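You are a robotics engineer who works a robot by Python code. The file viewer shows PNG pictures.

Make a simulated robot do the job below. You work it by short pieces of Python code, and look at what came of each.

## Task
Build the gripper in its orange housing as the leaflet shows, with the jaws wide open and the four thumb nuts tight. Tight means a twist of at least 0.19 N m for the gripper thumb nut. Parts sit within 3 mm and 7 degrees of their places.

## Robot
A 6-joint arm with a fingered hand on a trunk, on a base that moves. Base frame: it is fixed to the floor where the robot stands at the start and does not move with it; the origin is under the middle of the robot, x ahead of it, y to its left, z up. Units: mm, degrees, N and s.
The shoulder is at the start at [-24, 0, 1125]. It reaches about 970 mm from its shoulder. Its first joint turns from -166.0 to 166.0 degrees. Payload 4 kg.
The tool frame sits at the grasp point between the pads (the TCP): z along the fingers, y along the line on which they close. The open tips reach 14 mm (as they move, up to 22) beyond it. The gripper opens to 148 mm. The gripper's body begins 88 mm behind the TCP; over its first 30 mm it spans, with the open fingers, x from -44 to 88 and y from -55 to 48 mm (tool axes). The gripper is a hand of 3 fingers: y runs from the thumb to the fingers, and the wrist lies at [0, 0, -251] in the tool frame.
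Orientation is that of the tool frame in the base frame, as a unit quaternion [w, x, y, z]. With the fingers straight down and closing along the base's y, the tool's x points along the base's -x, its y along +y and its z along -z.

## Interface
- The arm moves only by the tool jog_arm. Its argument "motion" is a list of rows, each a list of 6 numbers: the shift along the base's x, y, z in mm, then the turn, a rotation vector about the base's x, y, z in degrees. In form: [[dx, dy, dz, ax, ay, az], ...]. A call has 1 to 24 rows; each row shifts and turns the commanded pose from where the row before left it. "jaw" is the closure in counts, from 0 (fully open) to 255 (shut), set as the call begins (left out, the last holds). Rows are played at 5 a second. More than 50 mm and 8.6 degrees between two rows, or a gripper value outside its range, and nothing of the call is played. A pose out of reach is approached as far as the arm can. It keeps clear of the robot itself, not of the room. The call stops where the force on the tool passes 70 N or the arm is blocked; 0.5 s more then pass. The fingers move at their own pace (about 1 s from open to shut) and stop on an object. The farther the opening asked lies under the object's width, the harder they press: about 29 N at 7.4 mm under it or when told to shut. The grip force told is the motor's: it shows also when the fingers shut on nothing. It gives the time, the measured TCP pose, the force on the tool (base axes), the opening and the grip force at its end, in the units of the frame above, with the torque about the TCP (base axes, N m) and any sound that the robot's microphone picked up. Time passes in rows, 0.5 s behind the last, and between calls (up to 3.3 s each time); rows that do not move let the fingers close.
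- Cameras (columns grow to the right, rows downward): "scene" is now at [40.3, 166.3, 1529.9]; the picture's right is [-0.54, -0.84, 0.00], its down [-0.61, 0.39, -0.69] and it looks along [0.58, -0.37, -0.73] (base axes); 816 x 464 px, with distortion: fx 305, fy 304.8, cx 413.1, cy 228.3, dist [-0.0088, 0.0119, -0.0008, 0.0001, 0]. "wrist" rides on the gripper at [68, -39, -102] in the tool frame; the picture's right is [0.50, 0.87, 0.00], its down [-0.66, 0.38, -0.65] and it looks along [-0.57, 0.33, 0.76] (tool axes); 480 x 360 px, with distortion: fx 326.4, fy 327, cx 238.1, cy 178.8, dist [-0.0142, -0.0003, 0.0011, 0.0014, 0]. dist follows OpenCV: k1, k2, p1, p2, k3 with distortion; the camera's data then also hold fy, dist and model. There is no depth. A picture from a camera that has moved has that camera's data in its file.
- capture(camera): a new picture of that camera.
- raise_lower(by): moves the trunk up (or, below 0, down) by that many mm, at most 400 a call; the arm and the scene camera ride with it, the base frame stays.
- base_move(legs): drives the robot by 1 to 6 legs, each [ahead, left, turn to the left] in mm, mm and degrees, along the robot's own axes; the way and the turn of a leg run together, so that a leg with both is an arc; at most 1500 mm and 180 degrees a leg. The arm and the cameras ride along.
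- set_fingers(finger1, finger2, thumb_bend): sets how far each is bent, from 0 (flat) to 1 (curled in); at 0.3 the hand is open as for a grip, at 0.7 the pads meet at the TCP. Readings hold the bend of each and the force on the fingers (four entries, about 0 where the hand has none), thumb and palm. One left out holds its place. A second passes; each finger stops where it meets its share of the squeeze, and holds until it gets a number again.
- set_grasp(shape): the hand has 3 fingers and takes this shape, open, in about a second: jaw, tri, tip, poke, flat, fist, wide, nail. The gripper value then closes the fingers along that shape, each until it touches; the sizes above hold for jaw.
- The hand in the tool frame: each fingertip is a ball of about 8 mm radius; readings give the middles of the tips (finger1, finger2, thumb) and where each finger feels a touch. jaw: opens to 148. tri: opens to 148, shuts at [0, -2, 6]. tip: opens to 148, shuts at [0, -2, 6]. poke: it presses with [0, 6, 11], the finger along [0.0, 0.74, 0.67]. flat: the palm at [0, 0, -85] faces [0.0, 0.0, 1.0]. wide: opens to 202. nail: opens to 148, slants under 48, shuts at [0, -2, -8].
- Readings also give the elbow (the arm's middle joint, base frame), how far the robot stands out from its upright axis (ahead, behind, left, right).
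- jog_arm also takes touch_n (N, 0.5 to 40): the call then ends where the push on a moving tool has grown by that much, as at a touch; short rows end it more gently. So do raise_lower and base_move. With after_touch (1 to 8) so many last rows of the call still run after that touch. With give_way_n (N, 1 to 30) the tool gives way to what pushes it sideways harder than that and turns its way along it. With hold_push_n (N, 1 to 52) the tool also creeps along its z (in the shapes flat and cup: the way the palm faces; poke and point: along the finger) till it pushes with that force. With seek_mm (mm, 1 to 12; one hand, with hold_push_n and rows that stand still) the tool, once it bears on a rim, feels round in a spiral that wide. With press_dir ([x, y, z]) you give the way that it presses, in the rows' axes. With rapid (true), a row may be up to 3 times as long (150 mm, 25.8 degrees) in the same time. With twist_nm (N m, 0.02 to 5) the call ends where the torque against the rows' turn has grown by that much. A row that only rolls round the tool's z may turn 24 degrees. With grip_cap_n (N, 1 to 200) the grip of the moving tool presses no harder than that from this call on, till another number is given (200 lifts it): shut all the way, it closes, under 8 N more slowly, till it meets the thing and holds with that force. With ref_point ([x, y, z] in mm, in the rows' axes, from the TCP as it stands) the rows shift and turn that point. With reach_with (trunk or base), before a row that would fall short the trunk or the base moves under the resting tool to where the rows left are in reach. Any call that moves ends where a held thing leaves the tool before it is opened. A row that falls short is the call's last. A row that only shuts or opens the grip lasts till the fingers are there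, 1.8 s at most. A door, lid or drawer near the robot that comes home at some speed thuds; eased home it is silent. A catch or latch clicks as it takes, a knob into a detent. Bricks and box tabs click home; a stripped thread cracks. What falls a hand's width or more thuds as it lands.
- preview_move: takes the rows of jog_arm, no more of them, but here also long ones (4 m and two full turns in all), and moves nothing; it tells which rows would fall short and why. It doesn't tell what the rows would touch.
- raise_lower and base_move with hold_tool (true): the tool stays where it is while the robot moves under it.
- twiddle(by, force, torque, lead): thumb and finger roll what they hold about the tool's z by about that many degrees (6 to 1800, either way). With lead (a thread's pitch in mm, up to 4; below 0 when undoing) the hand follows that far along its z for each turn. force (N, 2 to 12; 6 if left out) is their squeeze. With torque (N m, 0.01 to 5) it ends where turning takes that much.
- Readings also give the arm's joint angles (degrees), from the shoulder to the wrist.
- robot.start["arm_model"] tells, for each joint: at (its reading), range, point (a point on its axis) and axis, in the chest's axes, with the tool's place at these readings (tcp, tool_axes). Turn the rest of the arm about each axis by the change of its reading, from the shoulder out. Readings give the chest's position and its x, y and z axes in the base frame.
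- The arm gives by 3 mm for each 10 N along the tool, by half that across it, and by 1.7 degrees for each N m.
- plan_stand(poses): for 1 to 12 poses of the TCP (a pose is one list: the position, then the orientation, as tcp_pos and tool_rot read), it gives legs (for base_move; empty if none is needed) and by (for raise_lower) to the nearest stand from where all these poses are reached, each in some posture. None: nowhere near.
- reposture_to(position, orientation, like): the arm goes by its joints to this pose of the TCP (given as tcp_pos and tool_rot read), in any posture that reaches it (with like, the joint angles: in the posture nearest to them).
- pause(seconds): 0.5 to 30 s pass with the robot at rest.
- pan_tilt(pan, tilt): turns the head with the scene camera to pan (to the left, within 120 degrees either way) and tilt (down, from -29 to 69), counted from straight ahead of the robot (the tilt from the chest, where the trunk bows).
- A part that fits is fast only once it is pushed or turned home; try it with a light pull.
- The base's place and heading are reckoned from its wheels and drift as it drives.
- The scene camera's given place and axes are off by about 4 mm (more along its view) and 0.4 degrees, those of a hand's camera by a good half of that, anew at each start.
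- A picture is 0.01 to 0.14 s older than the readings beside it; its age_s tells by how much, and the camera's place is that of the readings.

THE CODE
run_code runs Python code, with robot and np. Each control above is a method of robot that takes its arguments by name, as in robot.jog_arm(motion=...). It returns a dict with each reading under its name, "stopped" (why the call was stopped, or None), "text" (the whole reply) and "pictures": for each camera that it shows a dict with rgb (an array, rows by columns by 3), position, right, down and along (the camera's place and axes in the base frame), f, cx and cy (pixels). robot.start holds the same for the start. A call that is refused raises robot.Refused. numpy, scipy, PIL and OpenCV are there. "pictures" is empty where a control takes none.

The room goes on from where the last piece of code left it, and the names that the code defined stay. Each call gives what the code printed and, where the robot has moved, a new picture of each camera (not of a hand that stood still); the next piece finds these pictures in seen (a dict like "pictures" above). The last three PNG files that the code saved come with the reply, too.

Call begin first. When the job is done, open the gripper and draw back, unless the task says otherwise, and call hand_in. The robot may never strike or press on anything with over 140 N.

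Request:
begin()

```text
The code runs in /workdir/runs/start0.
time: 0.0
tcp_pos: [303.5, 165.3, 1178.5]
tool_rot: [0.001, 0.0, 1.0, -0.001]
contact_force: [0.5, 0.9, 0.5]
ft_torque: [0.01, 0.0, 0.04]
opening: 148.0
grip_force: 0.1
shape: jaw
bend: [0.3, 0.3, 0.3]
finger forces: [0.1, 0.0, 0.0, 0.0, 0.0, 0.0]
fingertips: [[70.6, 40.5, 6.3], [-70.9, 41.4, 6.4], [0.2, -81.7, 5.4]]
joint angles: [-30.2, -8.4, 0.0, 109.8, -4.0, 72.1, -58.7]
elbow: [11.5, -11.9, 1499.0]
trunk travel left (down, up): [-275.0, 42.0]
robot x, y, heading: [2.2, 0.9, 0.1]
stands out: [386.0, 278.0, 360.0, 260.0]
chest position: [-54.1, -0.5, 1129.6]
chest axes: [[0.9912, 0.0, -0.1322], [0.0, 1.0, 0.0], [0.1322, 0.0, 0.9912]]
head pan, tilt: [-32.7, 46.6]
at 0 s; pictures: scene, wrist
```

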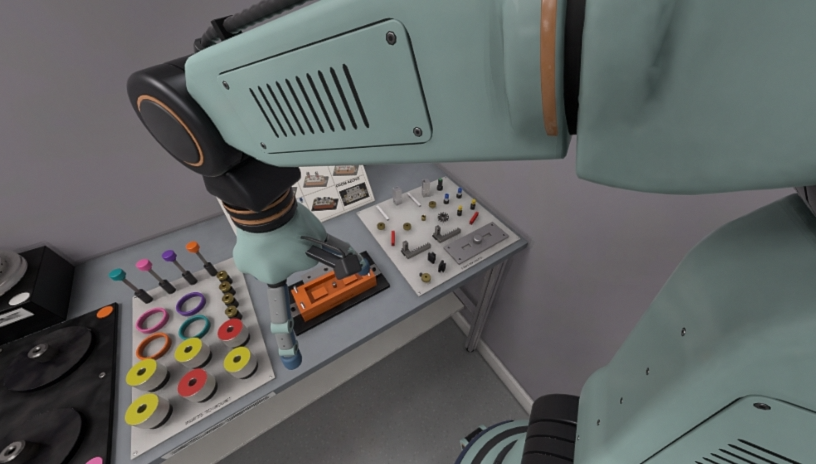

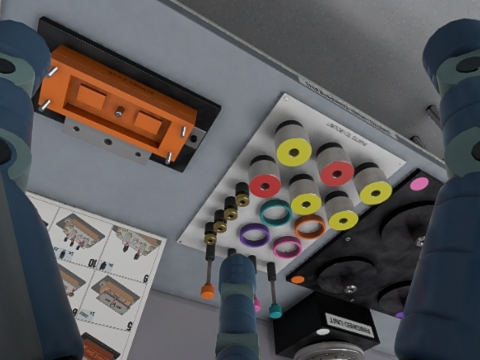

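```python
import cv2, json
from PIL import Image
s=robot.start
for k,v in s.items():
    if k!='pictures': print(k, v)
for k,p in s['pictures'].items():
    print(k,{a:(b if a!='rgb' else b.shape) for a,b in p.items()})
im=s['pictures']['scene']['rgb']
Image.fromarray(im[140:340,260:560]).resize((1500,1000),Image.LANCZOS).save('a.png')
```

```text
stopped None
text time: 0.0
tcp_pos: [303.5, 165.3, 1178.5]
tool_rot: [0.001, 0.0, 1.0, -0.001]
contact_force: [0.5, 0.9, 0.5]
ft_torque: [0.01, 0.0, 0.04]
opening: 148.0
grip_force: 0.1
shape: jaw
bend: [0.3, 0.3, 0.3]
finger forces: [0.1, 0.0, 0.0, 0.0, 0.0, 0.0]
fingertips: [[70.6, 40.5, 6.3], [-70.9, 41.4, 6.4], [0.2, -81.7, 5.4]]
joint angles: [-30.2, -8.4, 0.0, 109.8, -4.0, 72.1, -58.7]
elbow: [11.5, -11.9, 1499.0]
trunk travel left (down, up): [-275.0, 42.0]
robot x, y, heading: [2.2, 0.9, 0.1]
stands out: [386.0, 278.0, 360.0, 260.0]
chest position: [-54.1, -0.5, 1129.6]
chest axes: [[0.9912, 0.0, -0.1322], [0.0, 1.0, 0.0], [0.1322, 0.0, 0.9912]]
head pan, tilt: [-32.7, 46.6]
time 0.0
tcp_pos [303.5, 165.3, 1178.5]
tool_rot [0.001, 0.0, 1.0, -0.001]
contact_force [0.5, 0.9, 0.5]
ft_torque [0.01, 0.0, 0.04]
opening 148.0
grip_force 0.1
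shape jaw
bend [0.3, 0.3, 0.3]
finger forces [0.1, 0.0, 0.0, 0.0, 0.0, 0.0]
fingertips [[70.6, 40.5, 6.3], [-70.9, 41.4, 6.4], [0.2, -81.7, 5.4]]
joint angles [-30.2, -8.4, 0.0, 109.8, -4.0, 72.1, -58.7]
elbow [11.5, -11.9, 1499.0]
trunk travel left (down, up) [-275.0, 42.0]
robot x, y, heading [2.2, 0.9, 0.1]
stands out [386.0, 278.0, 360.0, 260.0]
chest position [-54.1, -0.5, 1129.6]
chest axes [[0.9912, 0.0, -0.1322], [0.0, 1.0, 0.0], [0.1322, 0.0, 0.9912]]
head pan, tilt [-32.7, 46.6]
arm_model {'at': [-30.24, -8.39, 0.0, 109.76, -4.02, 72.1, -58.73], 'range': [[-164.0, 164.0], [-84.0, 118.0], [0.0, 0.0], [2.0, 147.0], [-164.0, 164.0], [-115.0, 115.0], [-172.0, 172.0]], 'point': [[30.0, 0.0, -167.5], [30.0, 0.0, 0.0], [15.8, -8.3, 111.1], [15.3, -8.6, 375.9], [115.4, 49.8, 391.4], [314.5, 165.9, 345.1], [323.7, 165.9, 275.7]], 'axis': [[0.0, 0.0, -1.0], [-0.5037, 0.8639, 0.0], [0.0, 0.0, 0.0], [-0.5037, 0.8639, 0.0], [0.8469, 0.4938, -0.197], [-0.5144, 0.8548, -0.0687], [0.1324, 0.0, -0.9912]], 'slides': [False, False, False, False, False, False, False], 'tcp': [347.6, 165.9, 96.6], 'tool_axes': [[-0.9912, 0.0001, -0.1324], [0.0001, 1.0, 0.0], [0.1324, 0.0, -0.9912]]}
scene {'position': array([  40.3,  166.3, 1529.9]), 'right': array([-0.5401, -0.8416,  0.    ]), 'down': array([-0.6114,  0.3924, -0.6872]), 'along': array([ 0.5783, -0.3712, -0.7265]), 'f': 305.0, 'cx': 413.1, 'cy': 228.3, 'fy': 304.8, 'dist': array([-0.0088,  0.0119, -0.0008,  0.0001,  0.    ]), 'model': 'radial', 'age_s': 0.034, 'rgb': (464, 816, 3)}
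wrist {'position': array([ 234.3,  127.1, 1281.7]), 'right': array([-5.003e-01,  8.659e-01, -3.000e-04]), 'down': array([0.6548, 0.3787, 0.6541]), 'along': array([ 0.5665,  0.327 , -0.7565]), 'f': 326.4, 'cx': 238.1, 'cy': 178.8, 'fy': 327.0, 'dist': array([-0.0142, -0.0003,  0.0011,  0.0014,  0.    ]), 'model': 'radial', 'age_s': 0.035, 'rgb': (360, 480, 3)}
at 0 s; pictures: a.png
```

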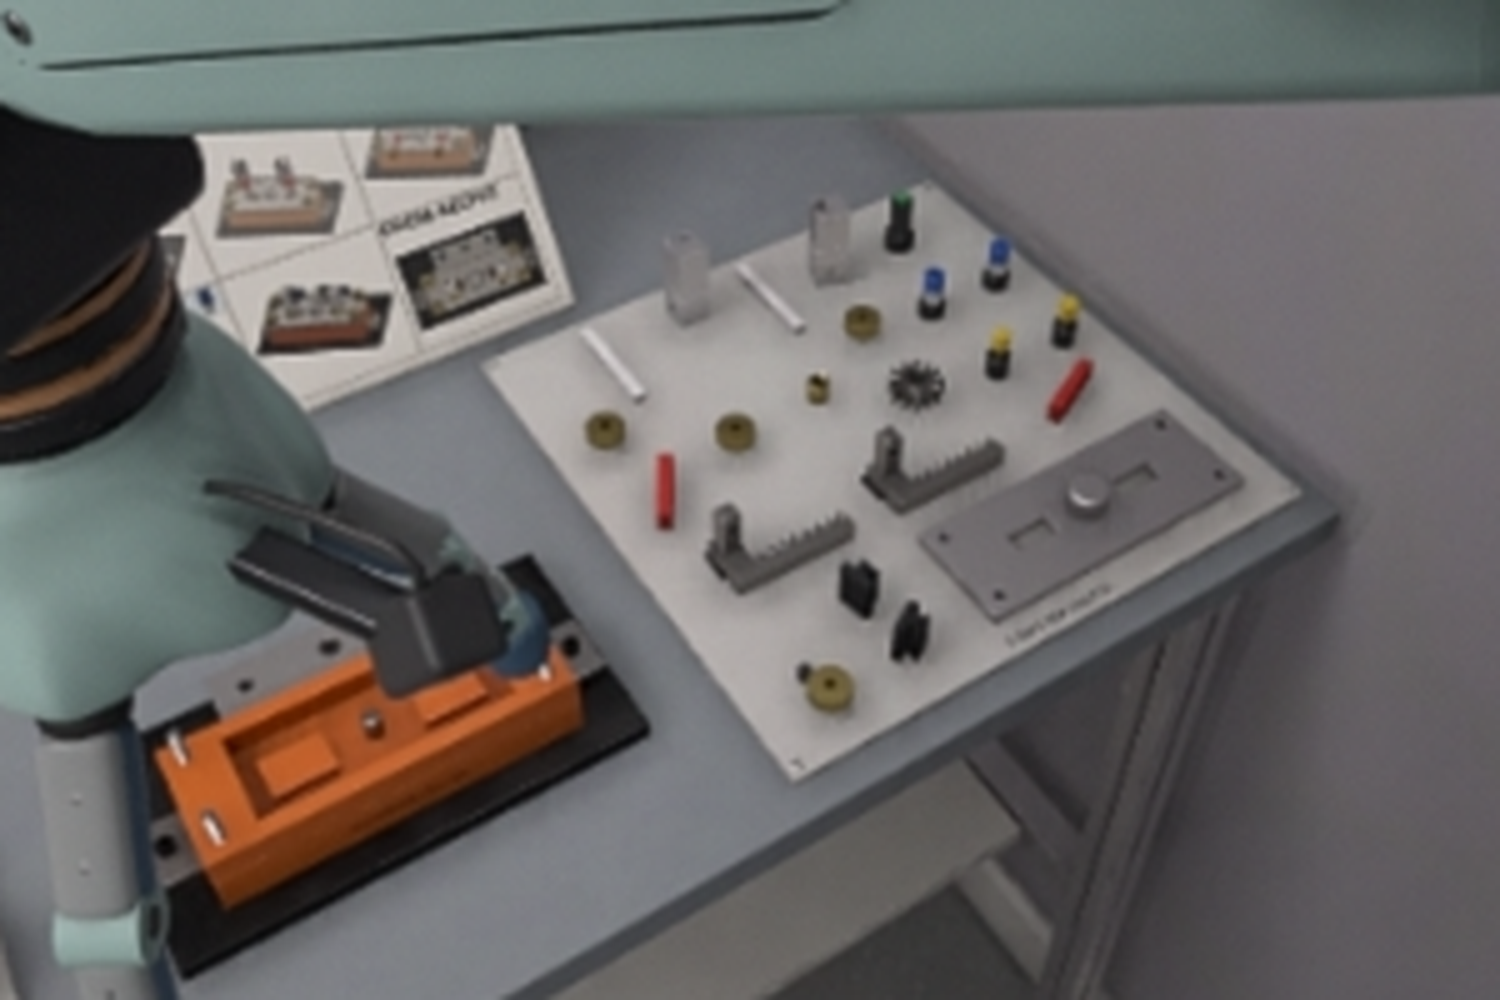

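```python
from scipy.spatial.transform import Rotation as Rot
np.set_printoptions(precision=2,suppress=True,linewidth=160)
def Kd(p):
    return np.array([[p['f'],0,p['cx']],[0,p.get('fy',p['f']),p['cy']],[0,0,1.]]), np.array(p.get('dist',np.zeros(5)),float)
def Rc(p):
    M=np.array([p['right'],p['down'],p['along']],float).T
    u,_,vt=np.linalg.svd(M); return u@vt
def ray(p,u,v):
    K,d=Kd(p)
    x=cv2.undistortPoints(np.array([[[u,v]]],float),K,d)[0,0]
    r=Rc(p)@np.array([x[0],x[1],1.]); return np.array(p['position'],float), r/np.linalg.norm(r)
def onz(p,u,v,z):
    o,r=ray(p,u,v); return o+r*(z-o[2])/r[2]
def proj(p,P):
    P=np.atleast_2d(np.array(P,float)); K,d=Kd(p)
    X=(P-np.array(p['position']))@Rc(p)
    uv,_=cv2.projectPoints(X,np.zeros(3),np.zeros(3),K,d); return uv[:,0,:]
def tri(obs):
    A=np.zeros((3,3));b=np.zeros(3);rs=[]
    for p,u,v in obs:
        o,r=ray(p,u,v);M=np.eye(3)-np.outer(r,r);A+=M;b+=M@o;rs.append((o,M))
    P=np.linalg.solve(A,b)
    return P,[round(float(np.linalg.norm(M@(P-o))),2) for o,M in rs]
def q2R(q): return Rot.from_quat([q[1],q[2],q[3],q[0]]).as_matrix()
def R2q(R):
    x,y,z,w=Rot.from_matrix(R).as_quat(); return [float(w),float(x),float(y),float(z)]
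S0=s['pictures']['scene'];W0=s['pictures']['wrist']
print(tri([(S0,334.5,284.5),(W0,120,112)]))
print(tri([(S0,298,334.5),(W0,222,106)]))
print(tri([(S0,275,377),(W0,284,92)]))
for uv in [(356.5,212.5),(419,296),(520,238),(445.5,176),(375,200),(323,222)]:
    print(uv,onz(S0,*uv,870))
```

```text
(array([770.15,  68.91, 502.16]), [1.56, 1.56])
(array([463.55, 229.64, 813.77]), [1.71, 1.71])
(array([398.95, 305.29, 804.12]), [0.69, 0.69])
(356.5, 212.5) [718.72 -58.44 870.  ]
(419, 296) [364.47 -59.02 870.  ]
(520, 238) [ 365.92 -410.21  870.  ]
(445.5, 176) [ 718.9 -406.1  870. ]
(375, 200) [ 739.9  -134.89  870.  ]
(323, 222) [735.66  45.44 870.  ]
at 0 s; pictures: none, as the robot has not moved
```

```python
last=dict(s)
def upd(r):
    global last
    last.update({k:v for k,v in r.items() if k!='pictures'}); return r
def pose(): return np.array(last['tcp_pos'],float), q2R(last['tool_rot'])
p0,R0=pose()
Rtc=R0.T@Rc(W0); ptc=R0.T@(W0['position']-p0)
print(Rtc,ptc)
def brief(r=None):
    r=r or last
    p,R=np.array(r['tcp_pos']),q2R(r['tool_rot'])
    print('t',r['time'],'p',p,'z',R[:,2].round(3).tolist(),'y',R[:,1].round(3).tolist(),'F',r['contact_force'],'T',r['ft_torque'],'op',r['opening'],'gf',r['grip_force'],'stop',r.get('stopped'))
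def rows_to(p,R,step=40,astep=8,p_from=None,R_from=None):
    p0,R0=pose()
    if p_from is not None: p0=p_from
    if R_from is not None: R0=R_from
    d=np.array(p,float)-p0
    rv=np.degrees(Rot.from_matrix(R@R0.T).as_rotvec()) if R is not None else np.zeros(3)
    n=max(1,int(np.ceil(np.linalg.norm(d)/step)),int(np.ceil(np.linalg.norm(rv)/astep)))
    return [list(map(float,np.r_[d/n,rv/n]))]*n
def jog(rows,**kw):
    r=None
    for i in range(0,len(rows),24):
        r=upd(robot.jog_arm(motion=rows[i:i+24],**kw))
        if r['stopped']: break
    return r
def goto(p,R=None,step=40,astep=8,quiet=False,**kw):
    r=jog(rows_to(p,R,step,astep),**kw)
    if not quiet or r['stopped']: brief(r)
    return r
def cam2tool(pc,Rcam):
    R=Rcam@Rtc.T; return np.array(pc,float)-R@ptc,R
def camR(along,right):
    a=np.array(along,float);a/=np.linalg.norm(a)
    r=np.array(right,float);r-=a*(r@a);r/=np.linalg.norm(r)
    return np.array([r,np.cross(a,r),a]).T
def cap(c='wrist'):
    r=robot.capture(camera=c); return r['pictures'][c]
def save(p,name,box=None,k=3):
    im=p['rgb'] if isinstance(p,dict) else p
    if box: im=im[box[1]:box[3],box[0]:box[2]]
    Image.fromarray(im).resize((int(im.shape[1]*k),int(im.shape[0]*k)),Image.LANCZOS).save(name)
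for uv in [(356.5,212.5),(419,296),(520,238),(445.5,176),(375,200),(323,222),(290,330),(389,286)]:
    print(uv,onz(S0,*uv,805))
p,R=cam2tool([720,0,1150],camR([0.35,0,-1],[0,-1,0]))
print(p,R)
rows=rows_to(p,R,400,60)
print(rows)
print(robot.preview_move(motion=rows)['text'])
```

```text
[[ 0.5  -0.66 -0.56]
 [ 0.87  0.38  0.33]
 [-0.   -0.65  0.76]] [  68.99  -38.41 -103.26]
(356.5, 212.5) [785.54 -80.57 805.  ]
(419, 296) [396.41 -81.22 805.  ]
(520, 238) [ 397.99 -466.99  805.  ]
(445.5, 176) [ 785.74 -462.48  805.  ]
(375, 200) [ 808.81 -164.55  805.  ]
(323, 222) [804.15  33.53 805.  ]
(290, 330) [489.16 242.5  805.  ]
(389, 286) [467.77 -28.56 805.  ]
[ 770.15    1.51 1030.08] [[ 0.43 -0.25  0.87]
 [-0.5  -0.87  0.  ]
 [ 0.75 -0.43 -0.5 ]]
[[155.55076912909067, -54.59698496303101, -49.473030973097444, -25.508586275808238, -6.831429820584685, 44.05331062500651], [155.55076912909067, -54.59698496303101, -49.473030973097444, -25.508586275808238, -6.831429820584685, 44.05331062500651], [155.55076912909067, -54.59698496303101, -49.473030973097444, -25.508586275808238, -6.831429820584685, 44.05331062500651]]
would fall short: row 3 (row 3: joint 4 at its end (1 is at the shoulder); short by 10.0 mm and 3.0 degrees; another posture of the arm reaches the last pose; with reach_with the robot looks for a place from which the rows are in reach)
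fingertips at the last pose, as now bent (base frame): [[796.0, -69.0, 1063.0], [734.0, 2.0, 957.0], [796.0, 73.0, 1063.0]]
at 0 s; pictures: scene, wrist
```

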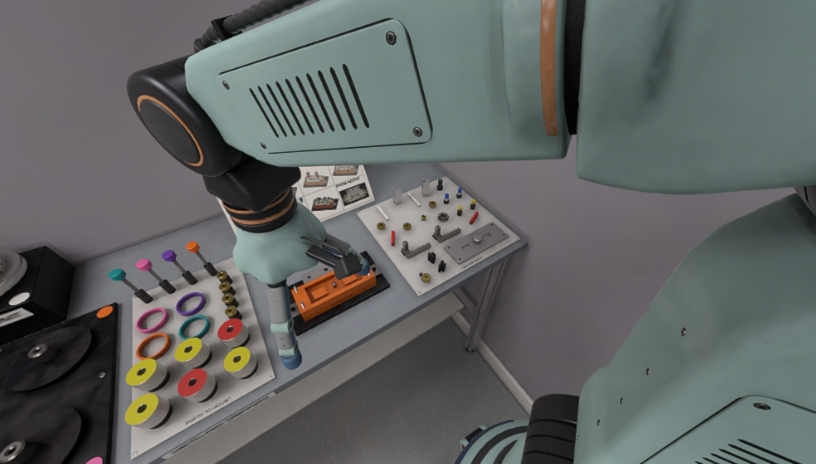

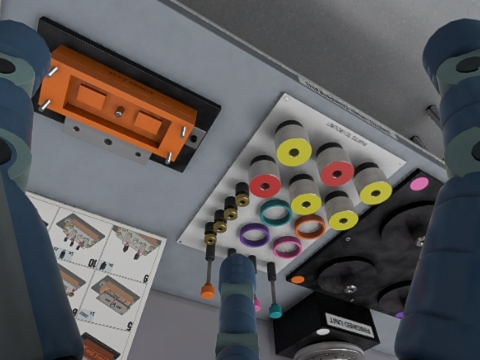

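```python
def Rdown(yaw):
    # fingers down; yaw 0: tool y along base +y
    return Rot.from_euler('z',yaw,degrees=True).as_matrix()@np.diag([-1.,1,-1])
upd(robot.set_grasp(shape='wide'))
goto([560,30,1100],Rdown(-30))
print(last['joint angles'])
w=cap(); save(w['rgb'][::-1,::-1],'a.png',k=3)
```

```text
t 3.0 p [ 559.9   30.6 1100. ] z [-0.001, 0.002, -1.0] y [0.497, 0.868, 0.001] F [-0.7, 0.2, -0.3] T [0.02, 0.01, 0.01] op 200.3 gf 0.0 stop None
[-3.1, 26.8, 0.0, 72.1, -0.3, 73.5, -56.9]
at 3 s; pictures: scene, wrist, a.png
```

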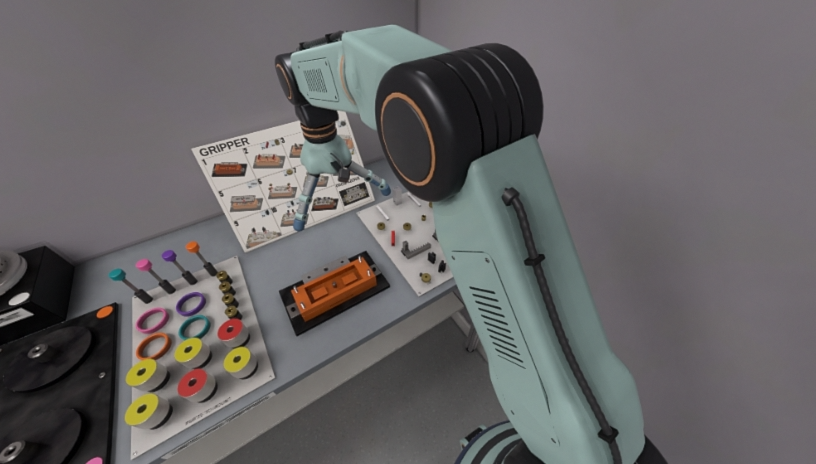

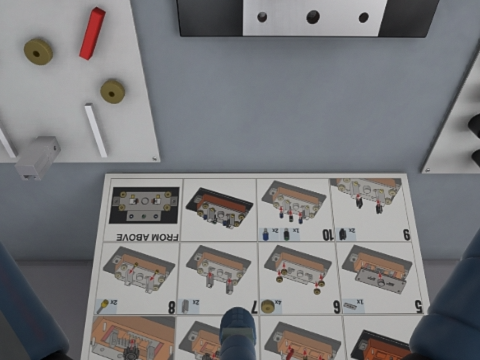

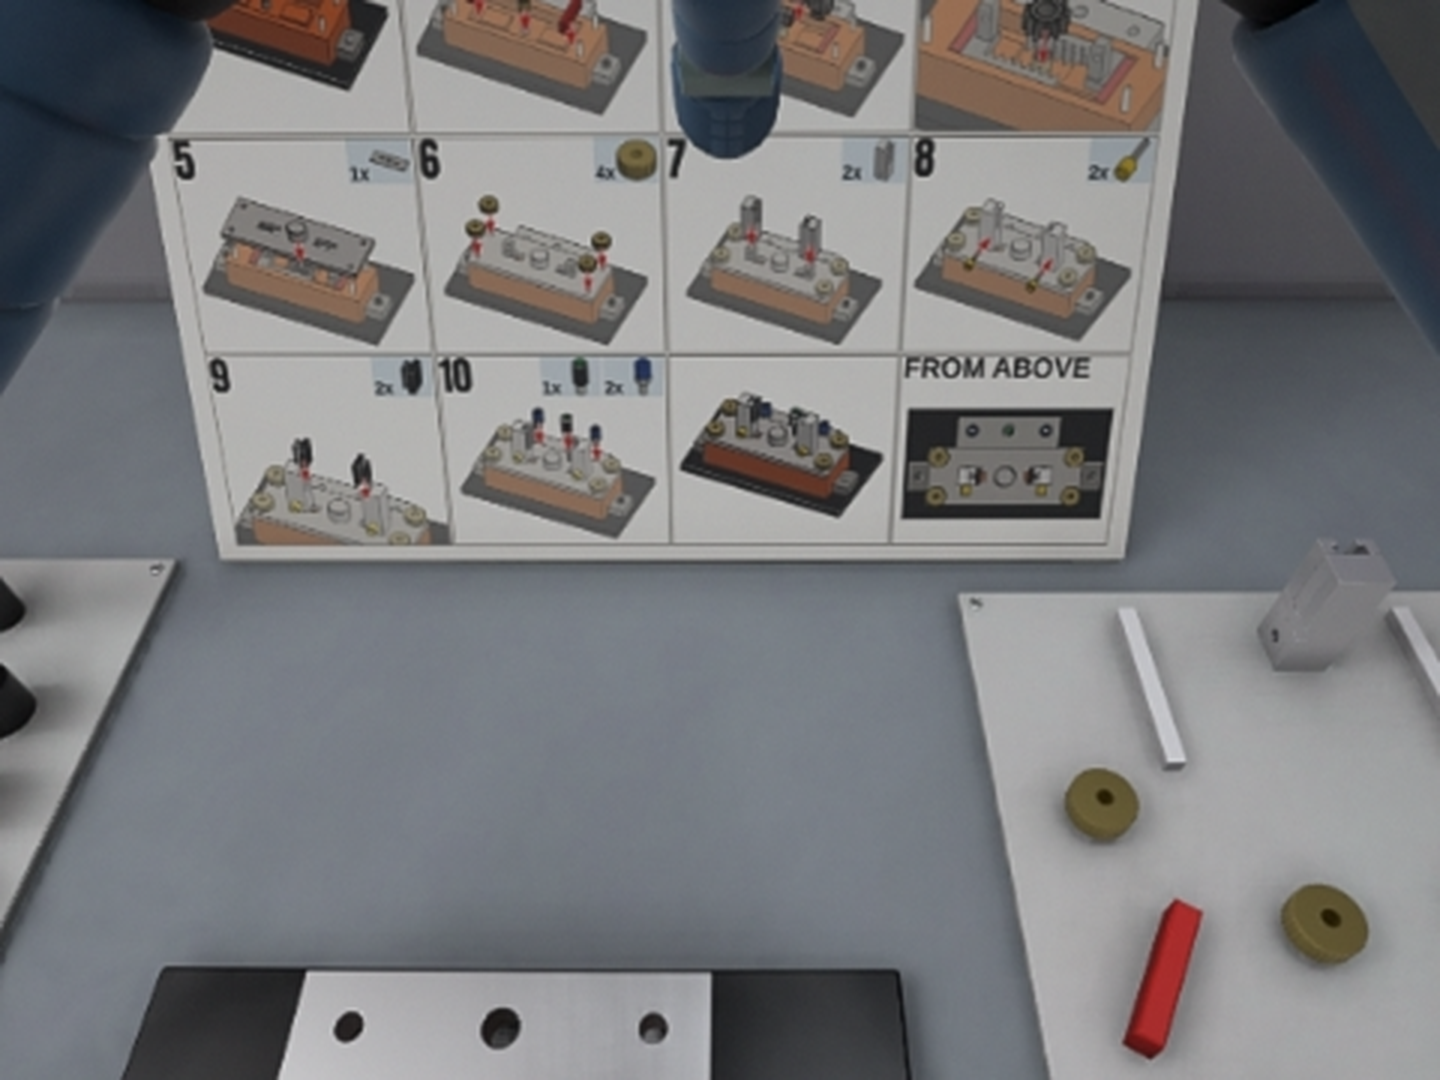

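```python
S1=seen['scene'];W1=seen['wrist']
print(tri([(S1,245,251),(W1,406,173.5)]))
print(tri([(S1,375,201),(W1,105,174)]))
print(tri([(S1,356.5,212.5),(W1,160,162)]))
save(S1,'a.png',(170,90,450,350),5)
```

```text
(array([782.24, 276.44, 837.71]), [1.9, 1.9])
(array([ 797.21, -164.04,  818.28]), [7.85, 7.85])
(array([804.95, -90.24, 786.17]), [3.17, 3.17])
at 3 s; pictures: a.png
```

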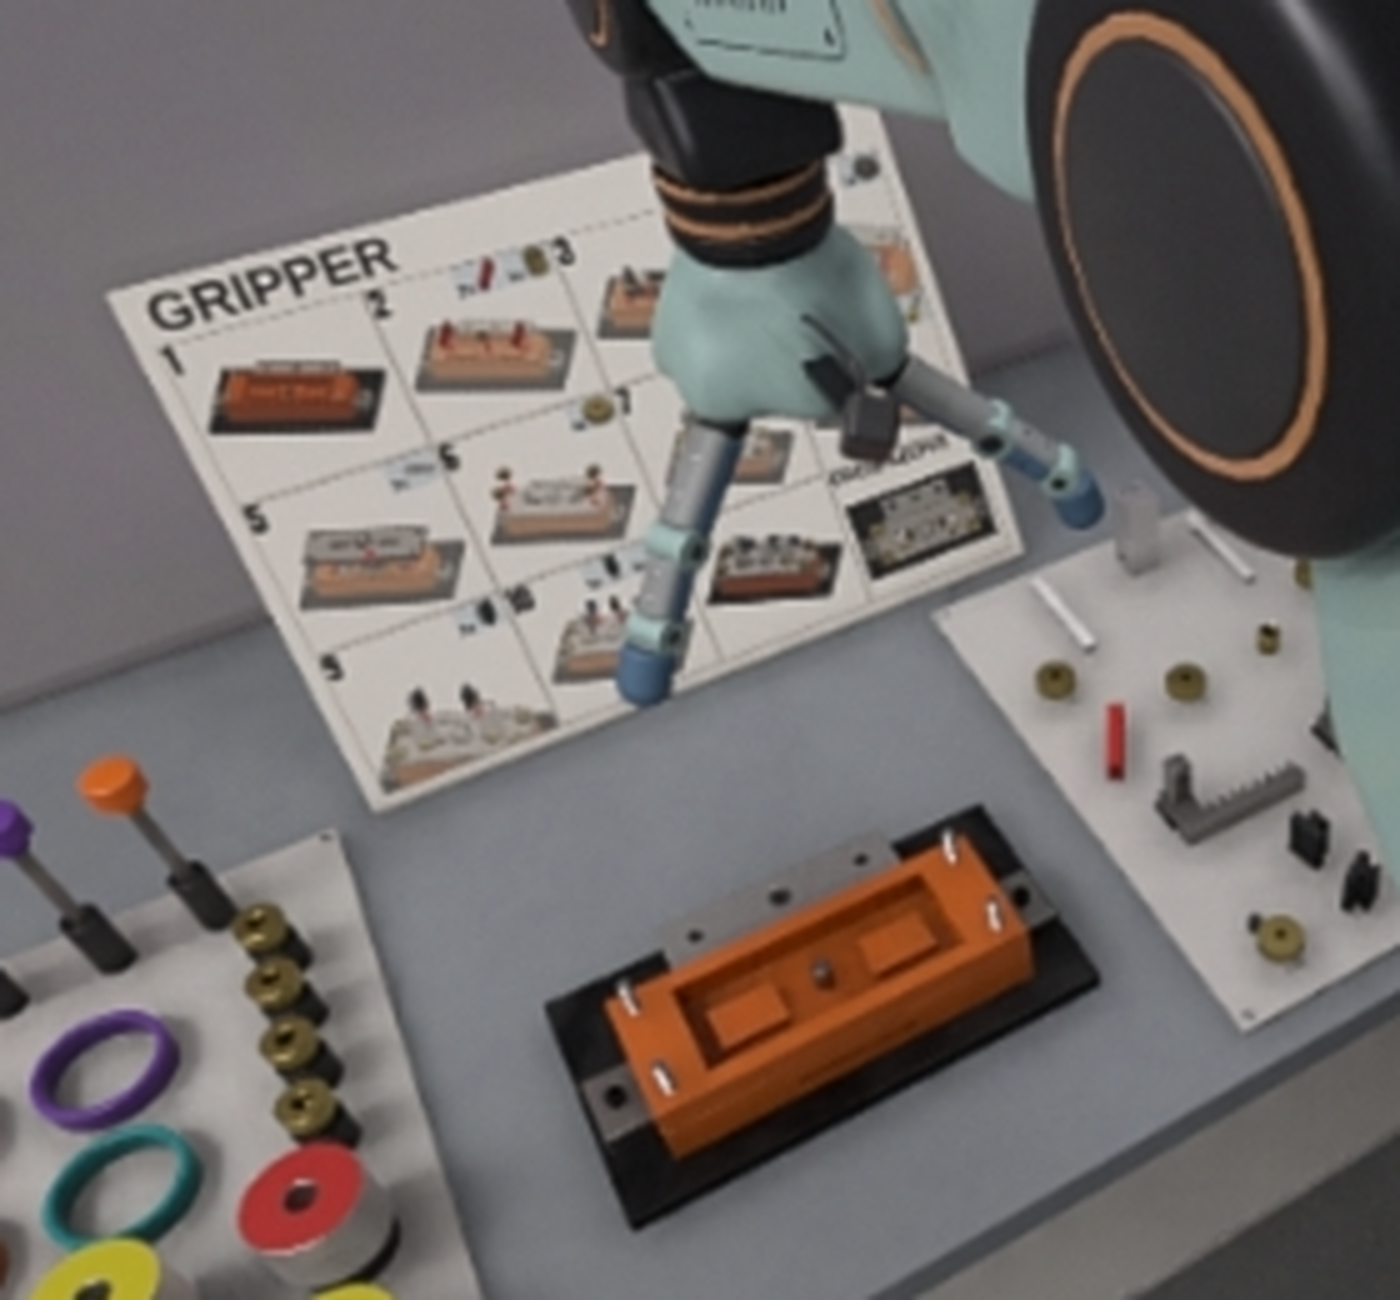

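```python
o,r=ray(S1,191.5,148.5); print(o+r*(285-o[1])/r[1], r)
o,r=ray(S1,345,110); print(o+r*(-165-o[1])/r[1])
p,R=cam2tool([560,60,1150],camR([0.87,0,-0.5],[0,1,0]))
print(p,R)
goto(p,R)
W2=cap(); save(W2['rgb'][::-1,::-1],'a.png',k=3)
```

```text
[1011.78  285.   1060.27] [ 0.89  0.11 -0.43]
[ 965.15 -165.   1075.91]
[ 668.65   58.49 1078.65] [[-0.82  0.47  0.33]
 [ 0.5   0.87 -0.  ]
 [-0.29  0.16 -0.94]]
t 4.0 p [ 667.    59.7 1079.6] z [0.329, -0.001, -0.944] y [0.475, 0.864, 0.165] F [0.3, 0.7, 0.9] T [-0.02, -0.06, 0.01] op 200.3 gf 0.1 stop None
at 4 s; pictures: scene, wrist, a.png
```

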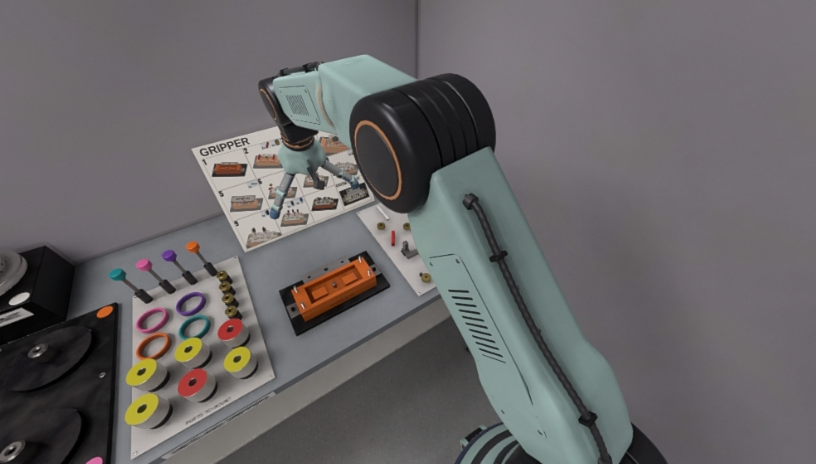

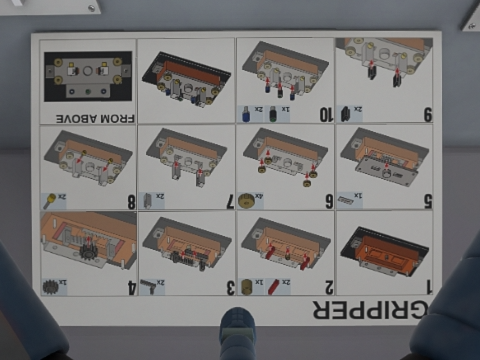

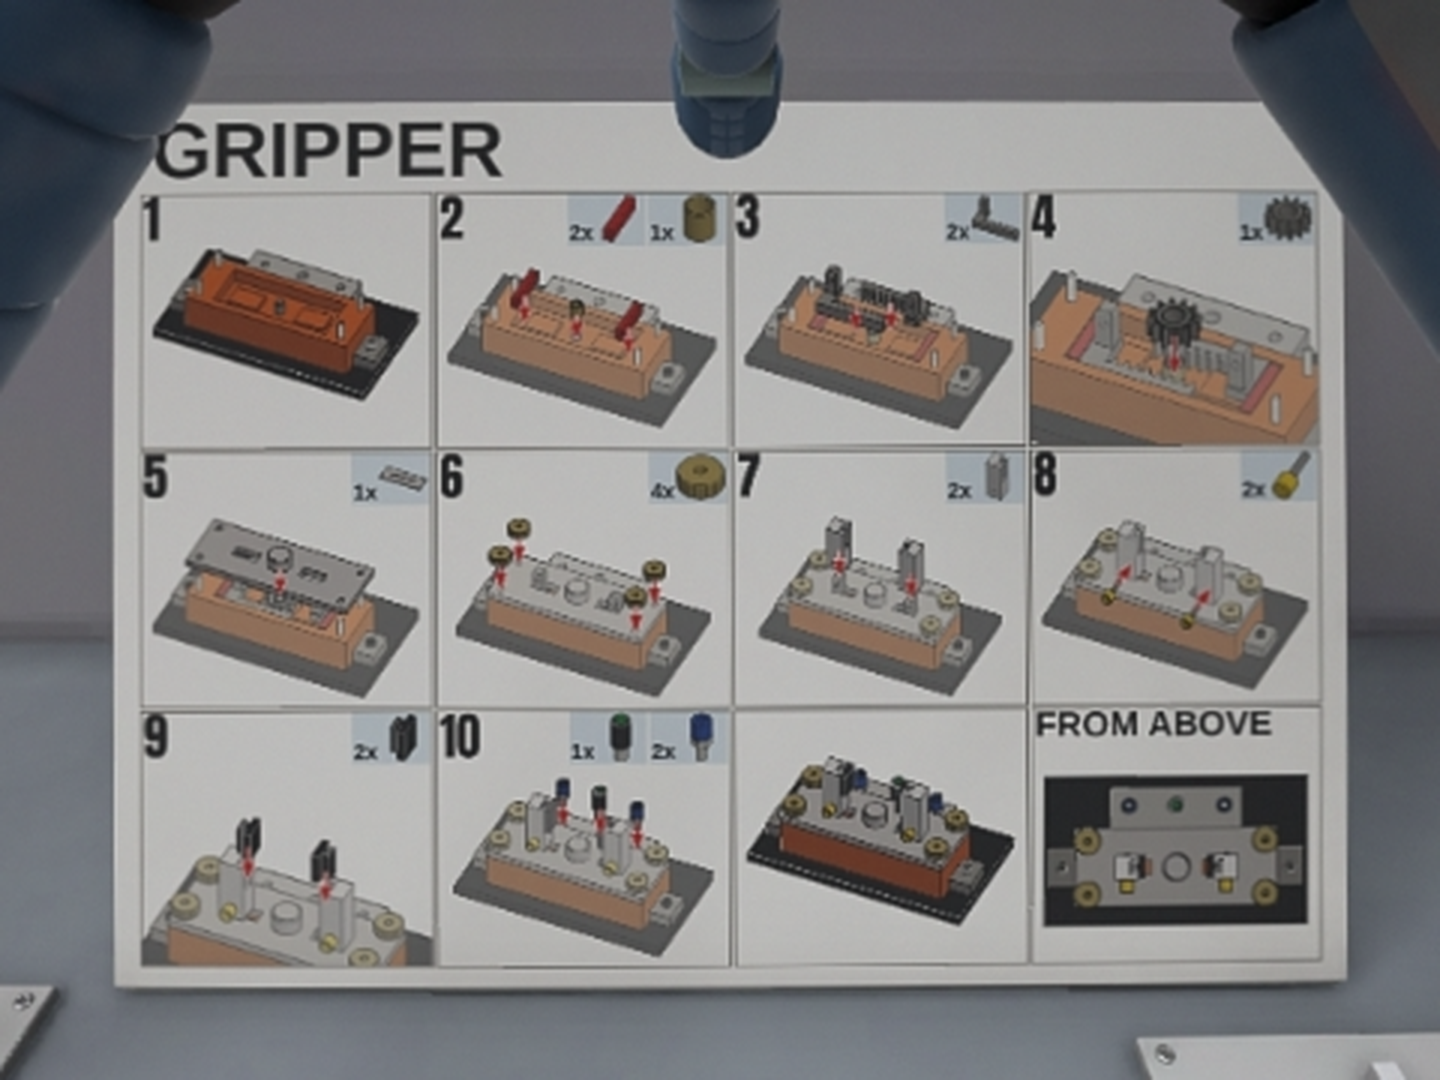

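```python
def fl(u,v,k=3): # from flipped, enlarged picture to raw pixel
    return 479-((u+0.5)/k-0.5), 359-((v+0.5)/k-0.5)
pts=[]
for a,b in [((220,559),(114,987)),((1125,557),(1347,980)),((414,135),(434,448)),((912,133),(1028,447)),((1000,477),(1176,866))]:
    P=tri([(W1,*fl(*a)),(W2,*fl(*b))]);print(P);pts.append(P[0])
pts=np.array(pts);c=pts.mean(0);n=np.linalg.svd(pts-c)[2][2];n*=-np.sign(n[0]);print(c,n)
def onplane(p,u,v,c,n):
    o,r=ray(p,u,v); return o+r*((c-o)@n)/(r@n)
LC,LN=c,n
for uv in [(582,320),(880,320),(1176,320),(290,580),(880,580),(1176,580),(290,840),(582,840),(1176,840),(1340,100)]:
    print(uv,onplane(W2,*fl(*uv),LC,LN))
```

```text
(array([784.16, 277.87, 836.92]), [0.21, 0.21])
(array([ 764.24, -148.98,  864.47]), [0.25, 0.25])
(array([ 811.69,  140.26, 1036.35]), [0.65, 0.65])
(array([ 846.67,  -40.19, 1020.22]), [0.23, 0.23])
(array([775.3 , -85.89, 905.72]), [1.27, 1.27])
[796.41  28.61 932.74] [-0.95  0.03  0.3 ]
(582, 320) [ 840.3    99.44 1064.05]
(880, 320) [ 837.52   12.55 1064.91]
(1176, 320) [ 834.82  -72.87 1065.85]
(290, 580) [819.5  193.83 987.6 ]
(880, 580) [814.03   9.97 990.69]
(1176, 580) [811.3  -80.39 992.08]
(290, 840) [792.84 202.77 902.04]
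(582, 840) [790.24 104.83 904.7 ]
(1176, 840) [784.78 -89.23 908.96]
(1340, 100) [ 851.4  -112.54 1122.84]
at 4 s; pictures: none, as the robot has not moved
```

```python
import time
al=np.array([0.9,0,-0.436])
def lookleaf(P,d=200):
    p,R=cam2tool(np.array(P)-al*d,camR(al,[0,1,0]))
    goto(p,R,step=25)
    return cap()
L1=lookleaf([838,70,1075],210); save(L1['rgb'][::-1,::-1],'a.png',k=3)
L2=lookleaf([838,-50,1075],210); save(L2['rgb'][::-1,::-1],'b.png',k=3)
```

```text
t 5.3 p [ 761.9   67.2 1101.7] z [0.398, -0.008, -0.918] y [0.463, 0.865, 0.193] F [0.5, 0.7, -0.3] T [-0.01, 0.03, 0.0] op 200.3 gf 0.1 stop None
t 6.9 p [ 766.1  -50.5 1104.7] z [0.4, 0.005, -0.916] y [0.453, 0.868, 0.203] F [-0.2, -1.1, -1.0] T [0.01, -0.05, -0.01] op 200.3 gf 0.0 stop None
at 7 s; pictures: scene, wrist, a.png, b.png
```

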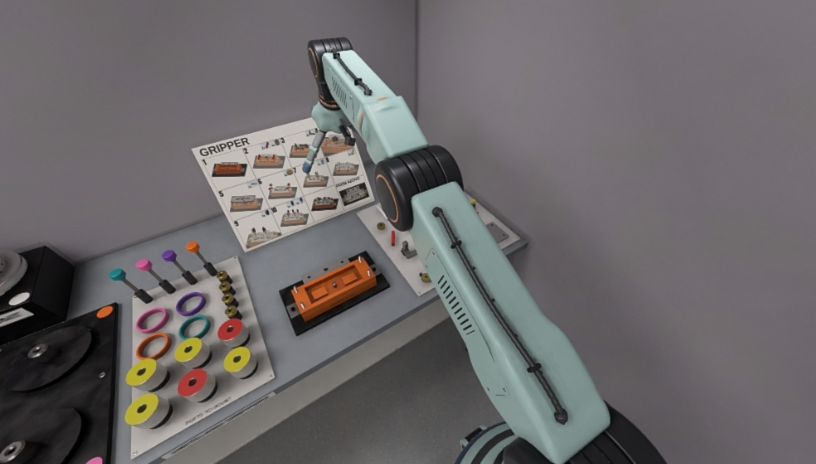

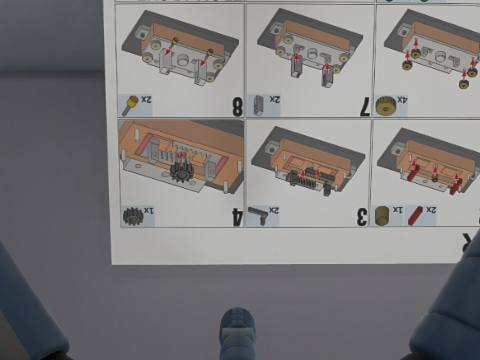

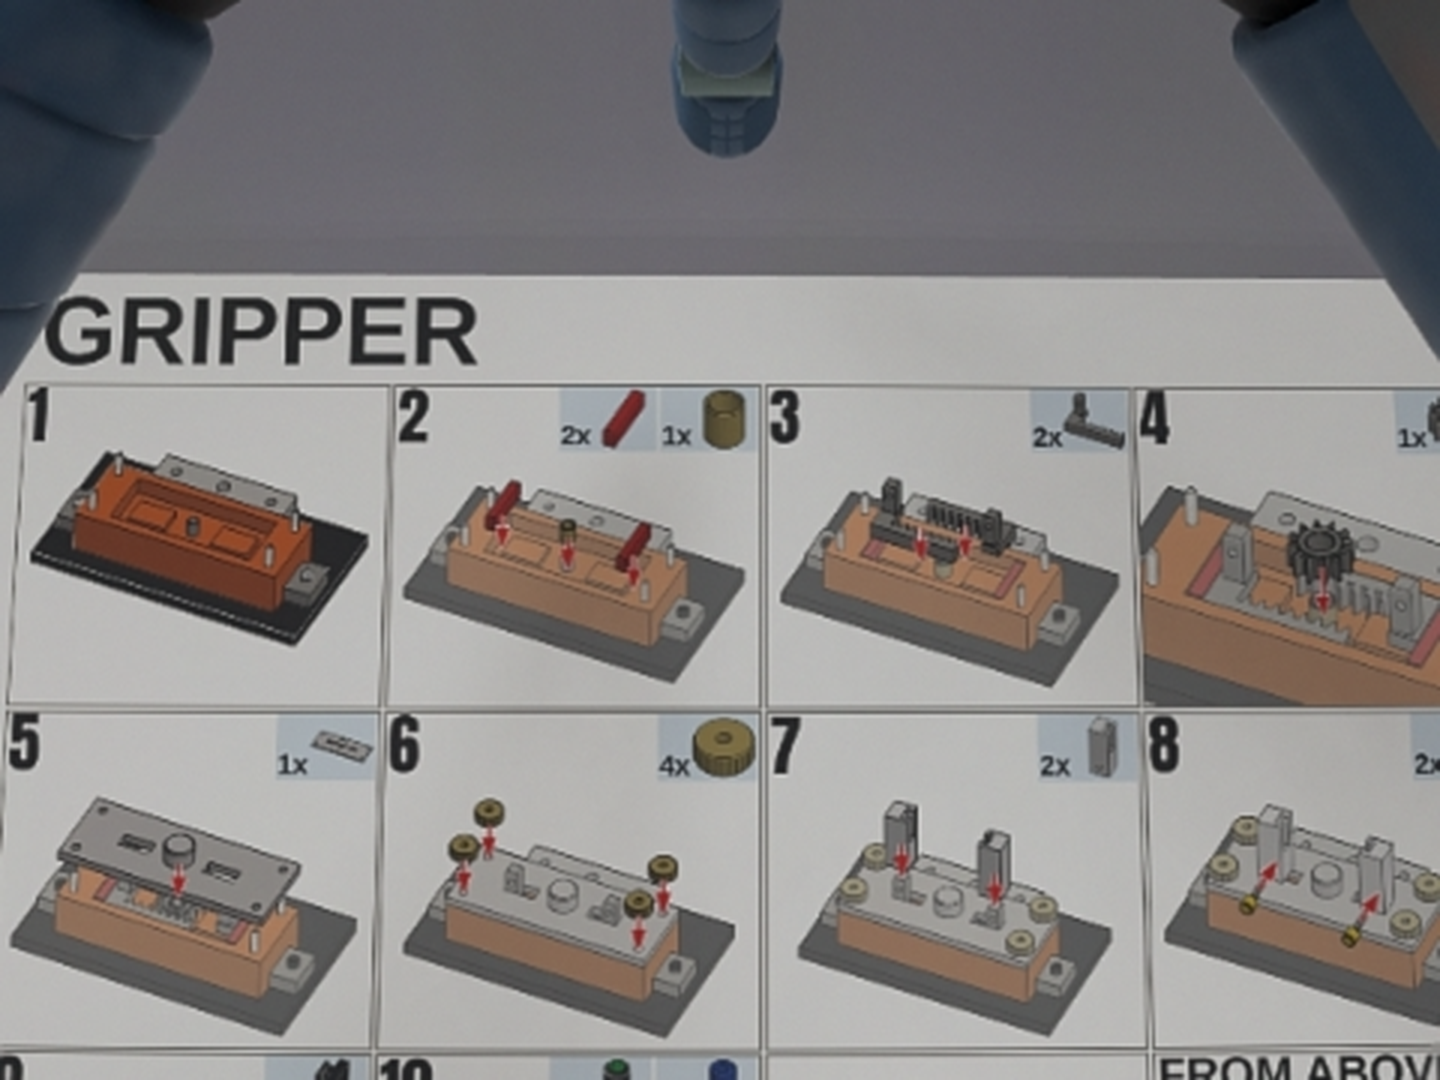

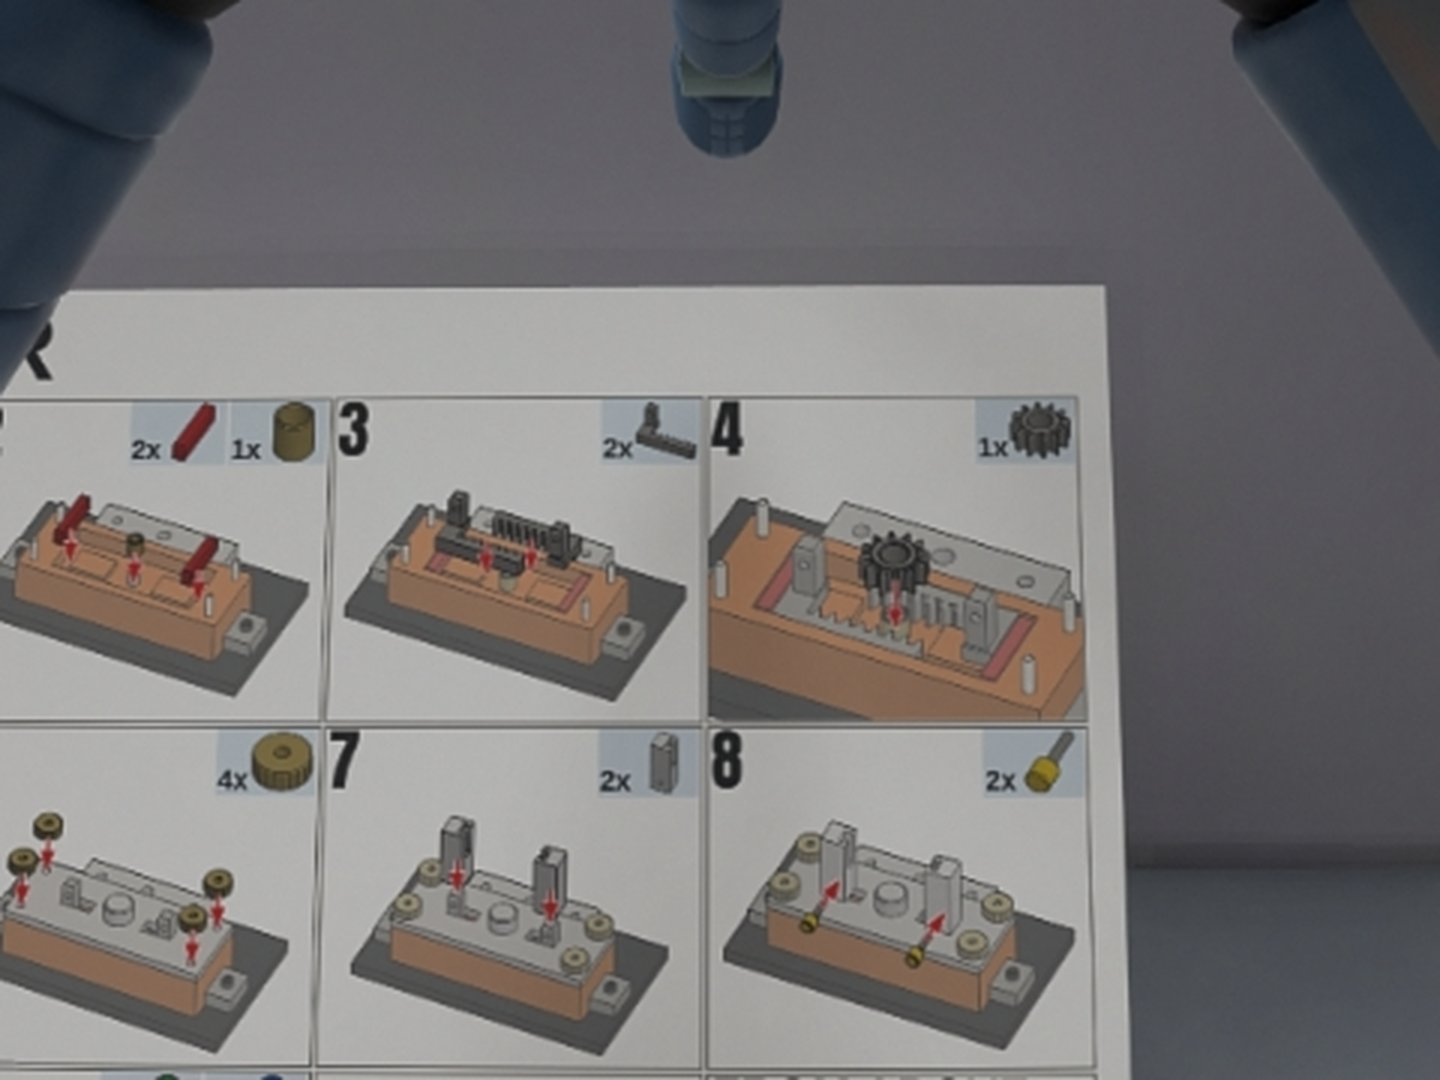

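```python
pts=[]
for a,b in [((765,385),(332,398)),((1133,389),(705,396)),((764,709),(325,723)),((1139,709),(703,723)),((763,1050),(313,1068)),((1148,1050),(704,1070))]:
    P=tri([(L1,*fl(*a)),(L2,*fl(*b))]);print(P);pts.append(P[0])
pts=np.array(pts);c=pts.mean(0);n=np.linalg.svd(pts-c)[2][2];n*=-np.sign(n[0]);print(c,n)
LC,LN=c,n
for uv in [(582,320),(880,320),(1176,320),(290,580),(880,580),(1176,580),(290,840),(582,840),(880,840),(1176,840),(1340,100),(1347,980),(114,987)]:
    print(uv,onplane(W2,*fl(*uv),LC,LN))
```

```text
(array([ 904.8 ,   56.82, 1089.29]), [0.26, 0.26])
(array([ 906.89,  -43.65, 1088.65]), [0.26, 0.26])
(array([ 863.87,   56.98, 1013.03]), [0.55, 0.55])
(array([ 864.39,  -43.35, 1012.85]), [0.36, 0.36])
(array([819.41,  57.14, 937.21]), [1.02, 1.02])
(array([820.26, -43.96, 935.72]), [0.63, 0.63])
[ 863.27    6.66 1012.79] [-0.87 -0.01  0.49]
(582, 320) [ 883.16  105.55 1050.82]
(880, 320) [ 884.51    4.63 1050.4 ]
(1176, 320) [ 885.95  -97.42 1050.09]
(290, 580) [839.03 203.92 975.34]
(880, 580) [841.2    4.7  973.61]
(1176, 580) [842.24 -97.56 972.59]
(290, 840) [795.86 204.62 898.82]
(582, 840) [796.8  106.12 897.72]
(880, 840) [797.59   4.59 896.29]
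(1176, 840) [798.23 -98.09 894.54]
(1340, 100) [ 923.98 -155.27 1115.89]
(1347, 980) [ 774.43 -159.28  850.64]
(114, 987) [770.59 264.56 855.7 ]
at 7 s; pictures: none, as the robot has not moved
```

```python
p,R=pose(); goto(p+[-130,50,0],R)
r=upd(robot.set_grasp(shape='jaw'))
r=upd(robot.set_fingers(finger1=0.0,finger2=0.0,thumb_bend=0.0)); print(r['fingertips'],r['bend'])
a=cap()['rgb']
r=upd(robot.set_fingers(finger2=1.0)); print(r['fingertips'],r['bend'])
b=cap()['rgb']
save(np.hstack([a,b]),'a.png',k=1)
```

```text
t 8.3 p [ 635.1   -1.  1104.8] z [0.404, 0.004, -0.915] y [0.455, 0.867, 0.204] F [-0.1, -0.2, -0.1] T [0.01, -0.01, 0.03] op 200.3 gf 0.0 stop None
[[97.0, 56.0, -14.0], [-98.0, 55.7, -14.4], [-0.9, -110.9, -13.6]] [0.0, 0.0, 0.0]
[[98.2, 56.5, -13.7], [-42.1, 23.6, 11.8], [0.1, -111.0, -14.7]] [0.0, 0.47, 0.0]
at 11 s; pictures: scene, wrist, a.png
```

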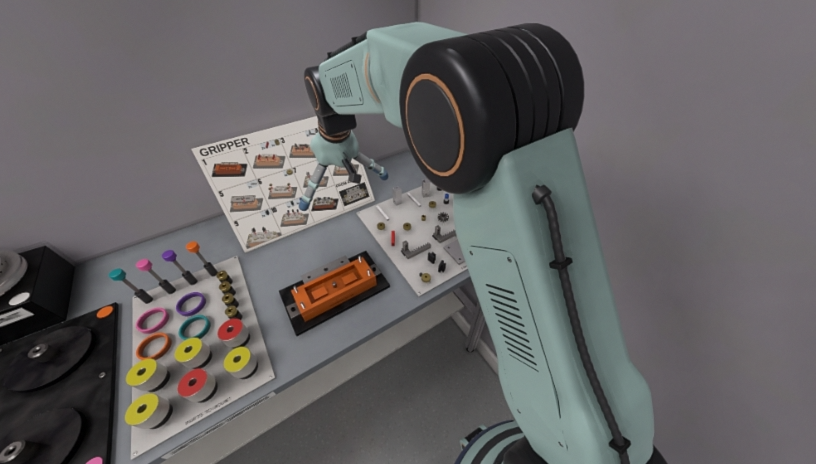

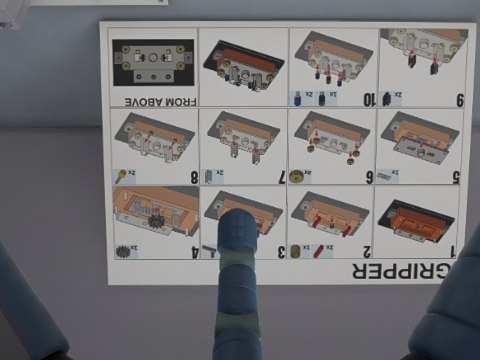

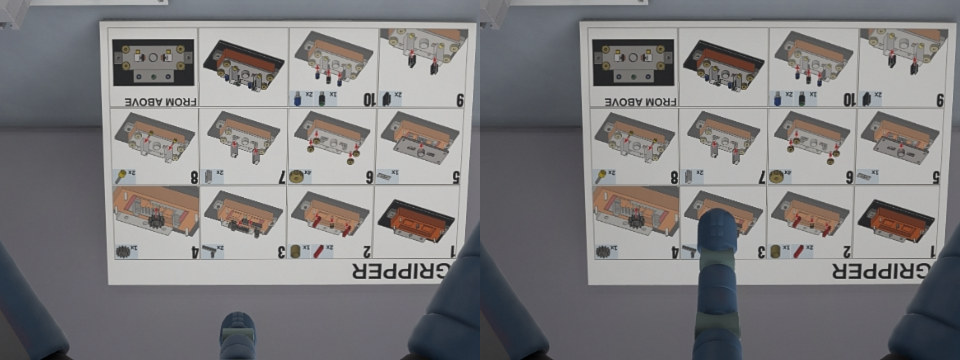

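```python
r=upd(robot.pause(seconds=2)); print(r['fingertips'],r['bend'])
```

```text
[[98.2, 56.5, -13.7], [19.1, -11.1, -36.0], [0.1, -111.0, -14.7]] [0.0, 0.95, 0.0]
at 13 s; pictures: scene, wrist
```

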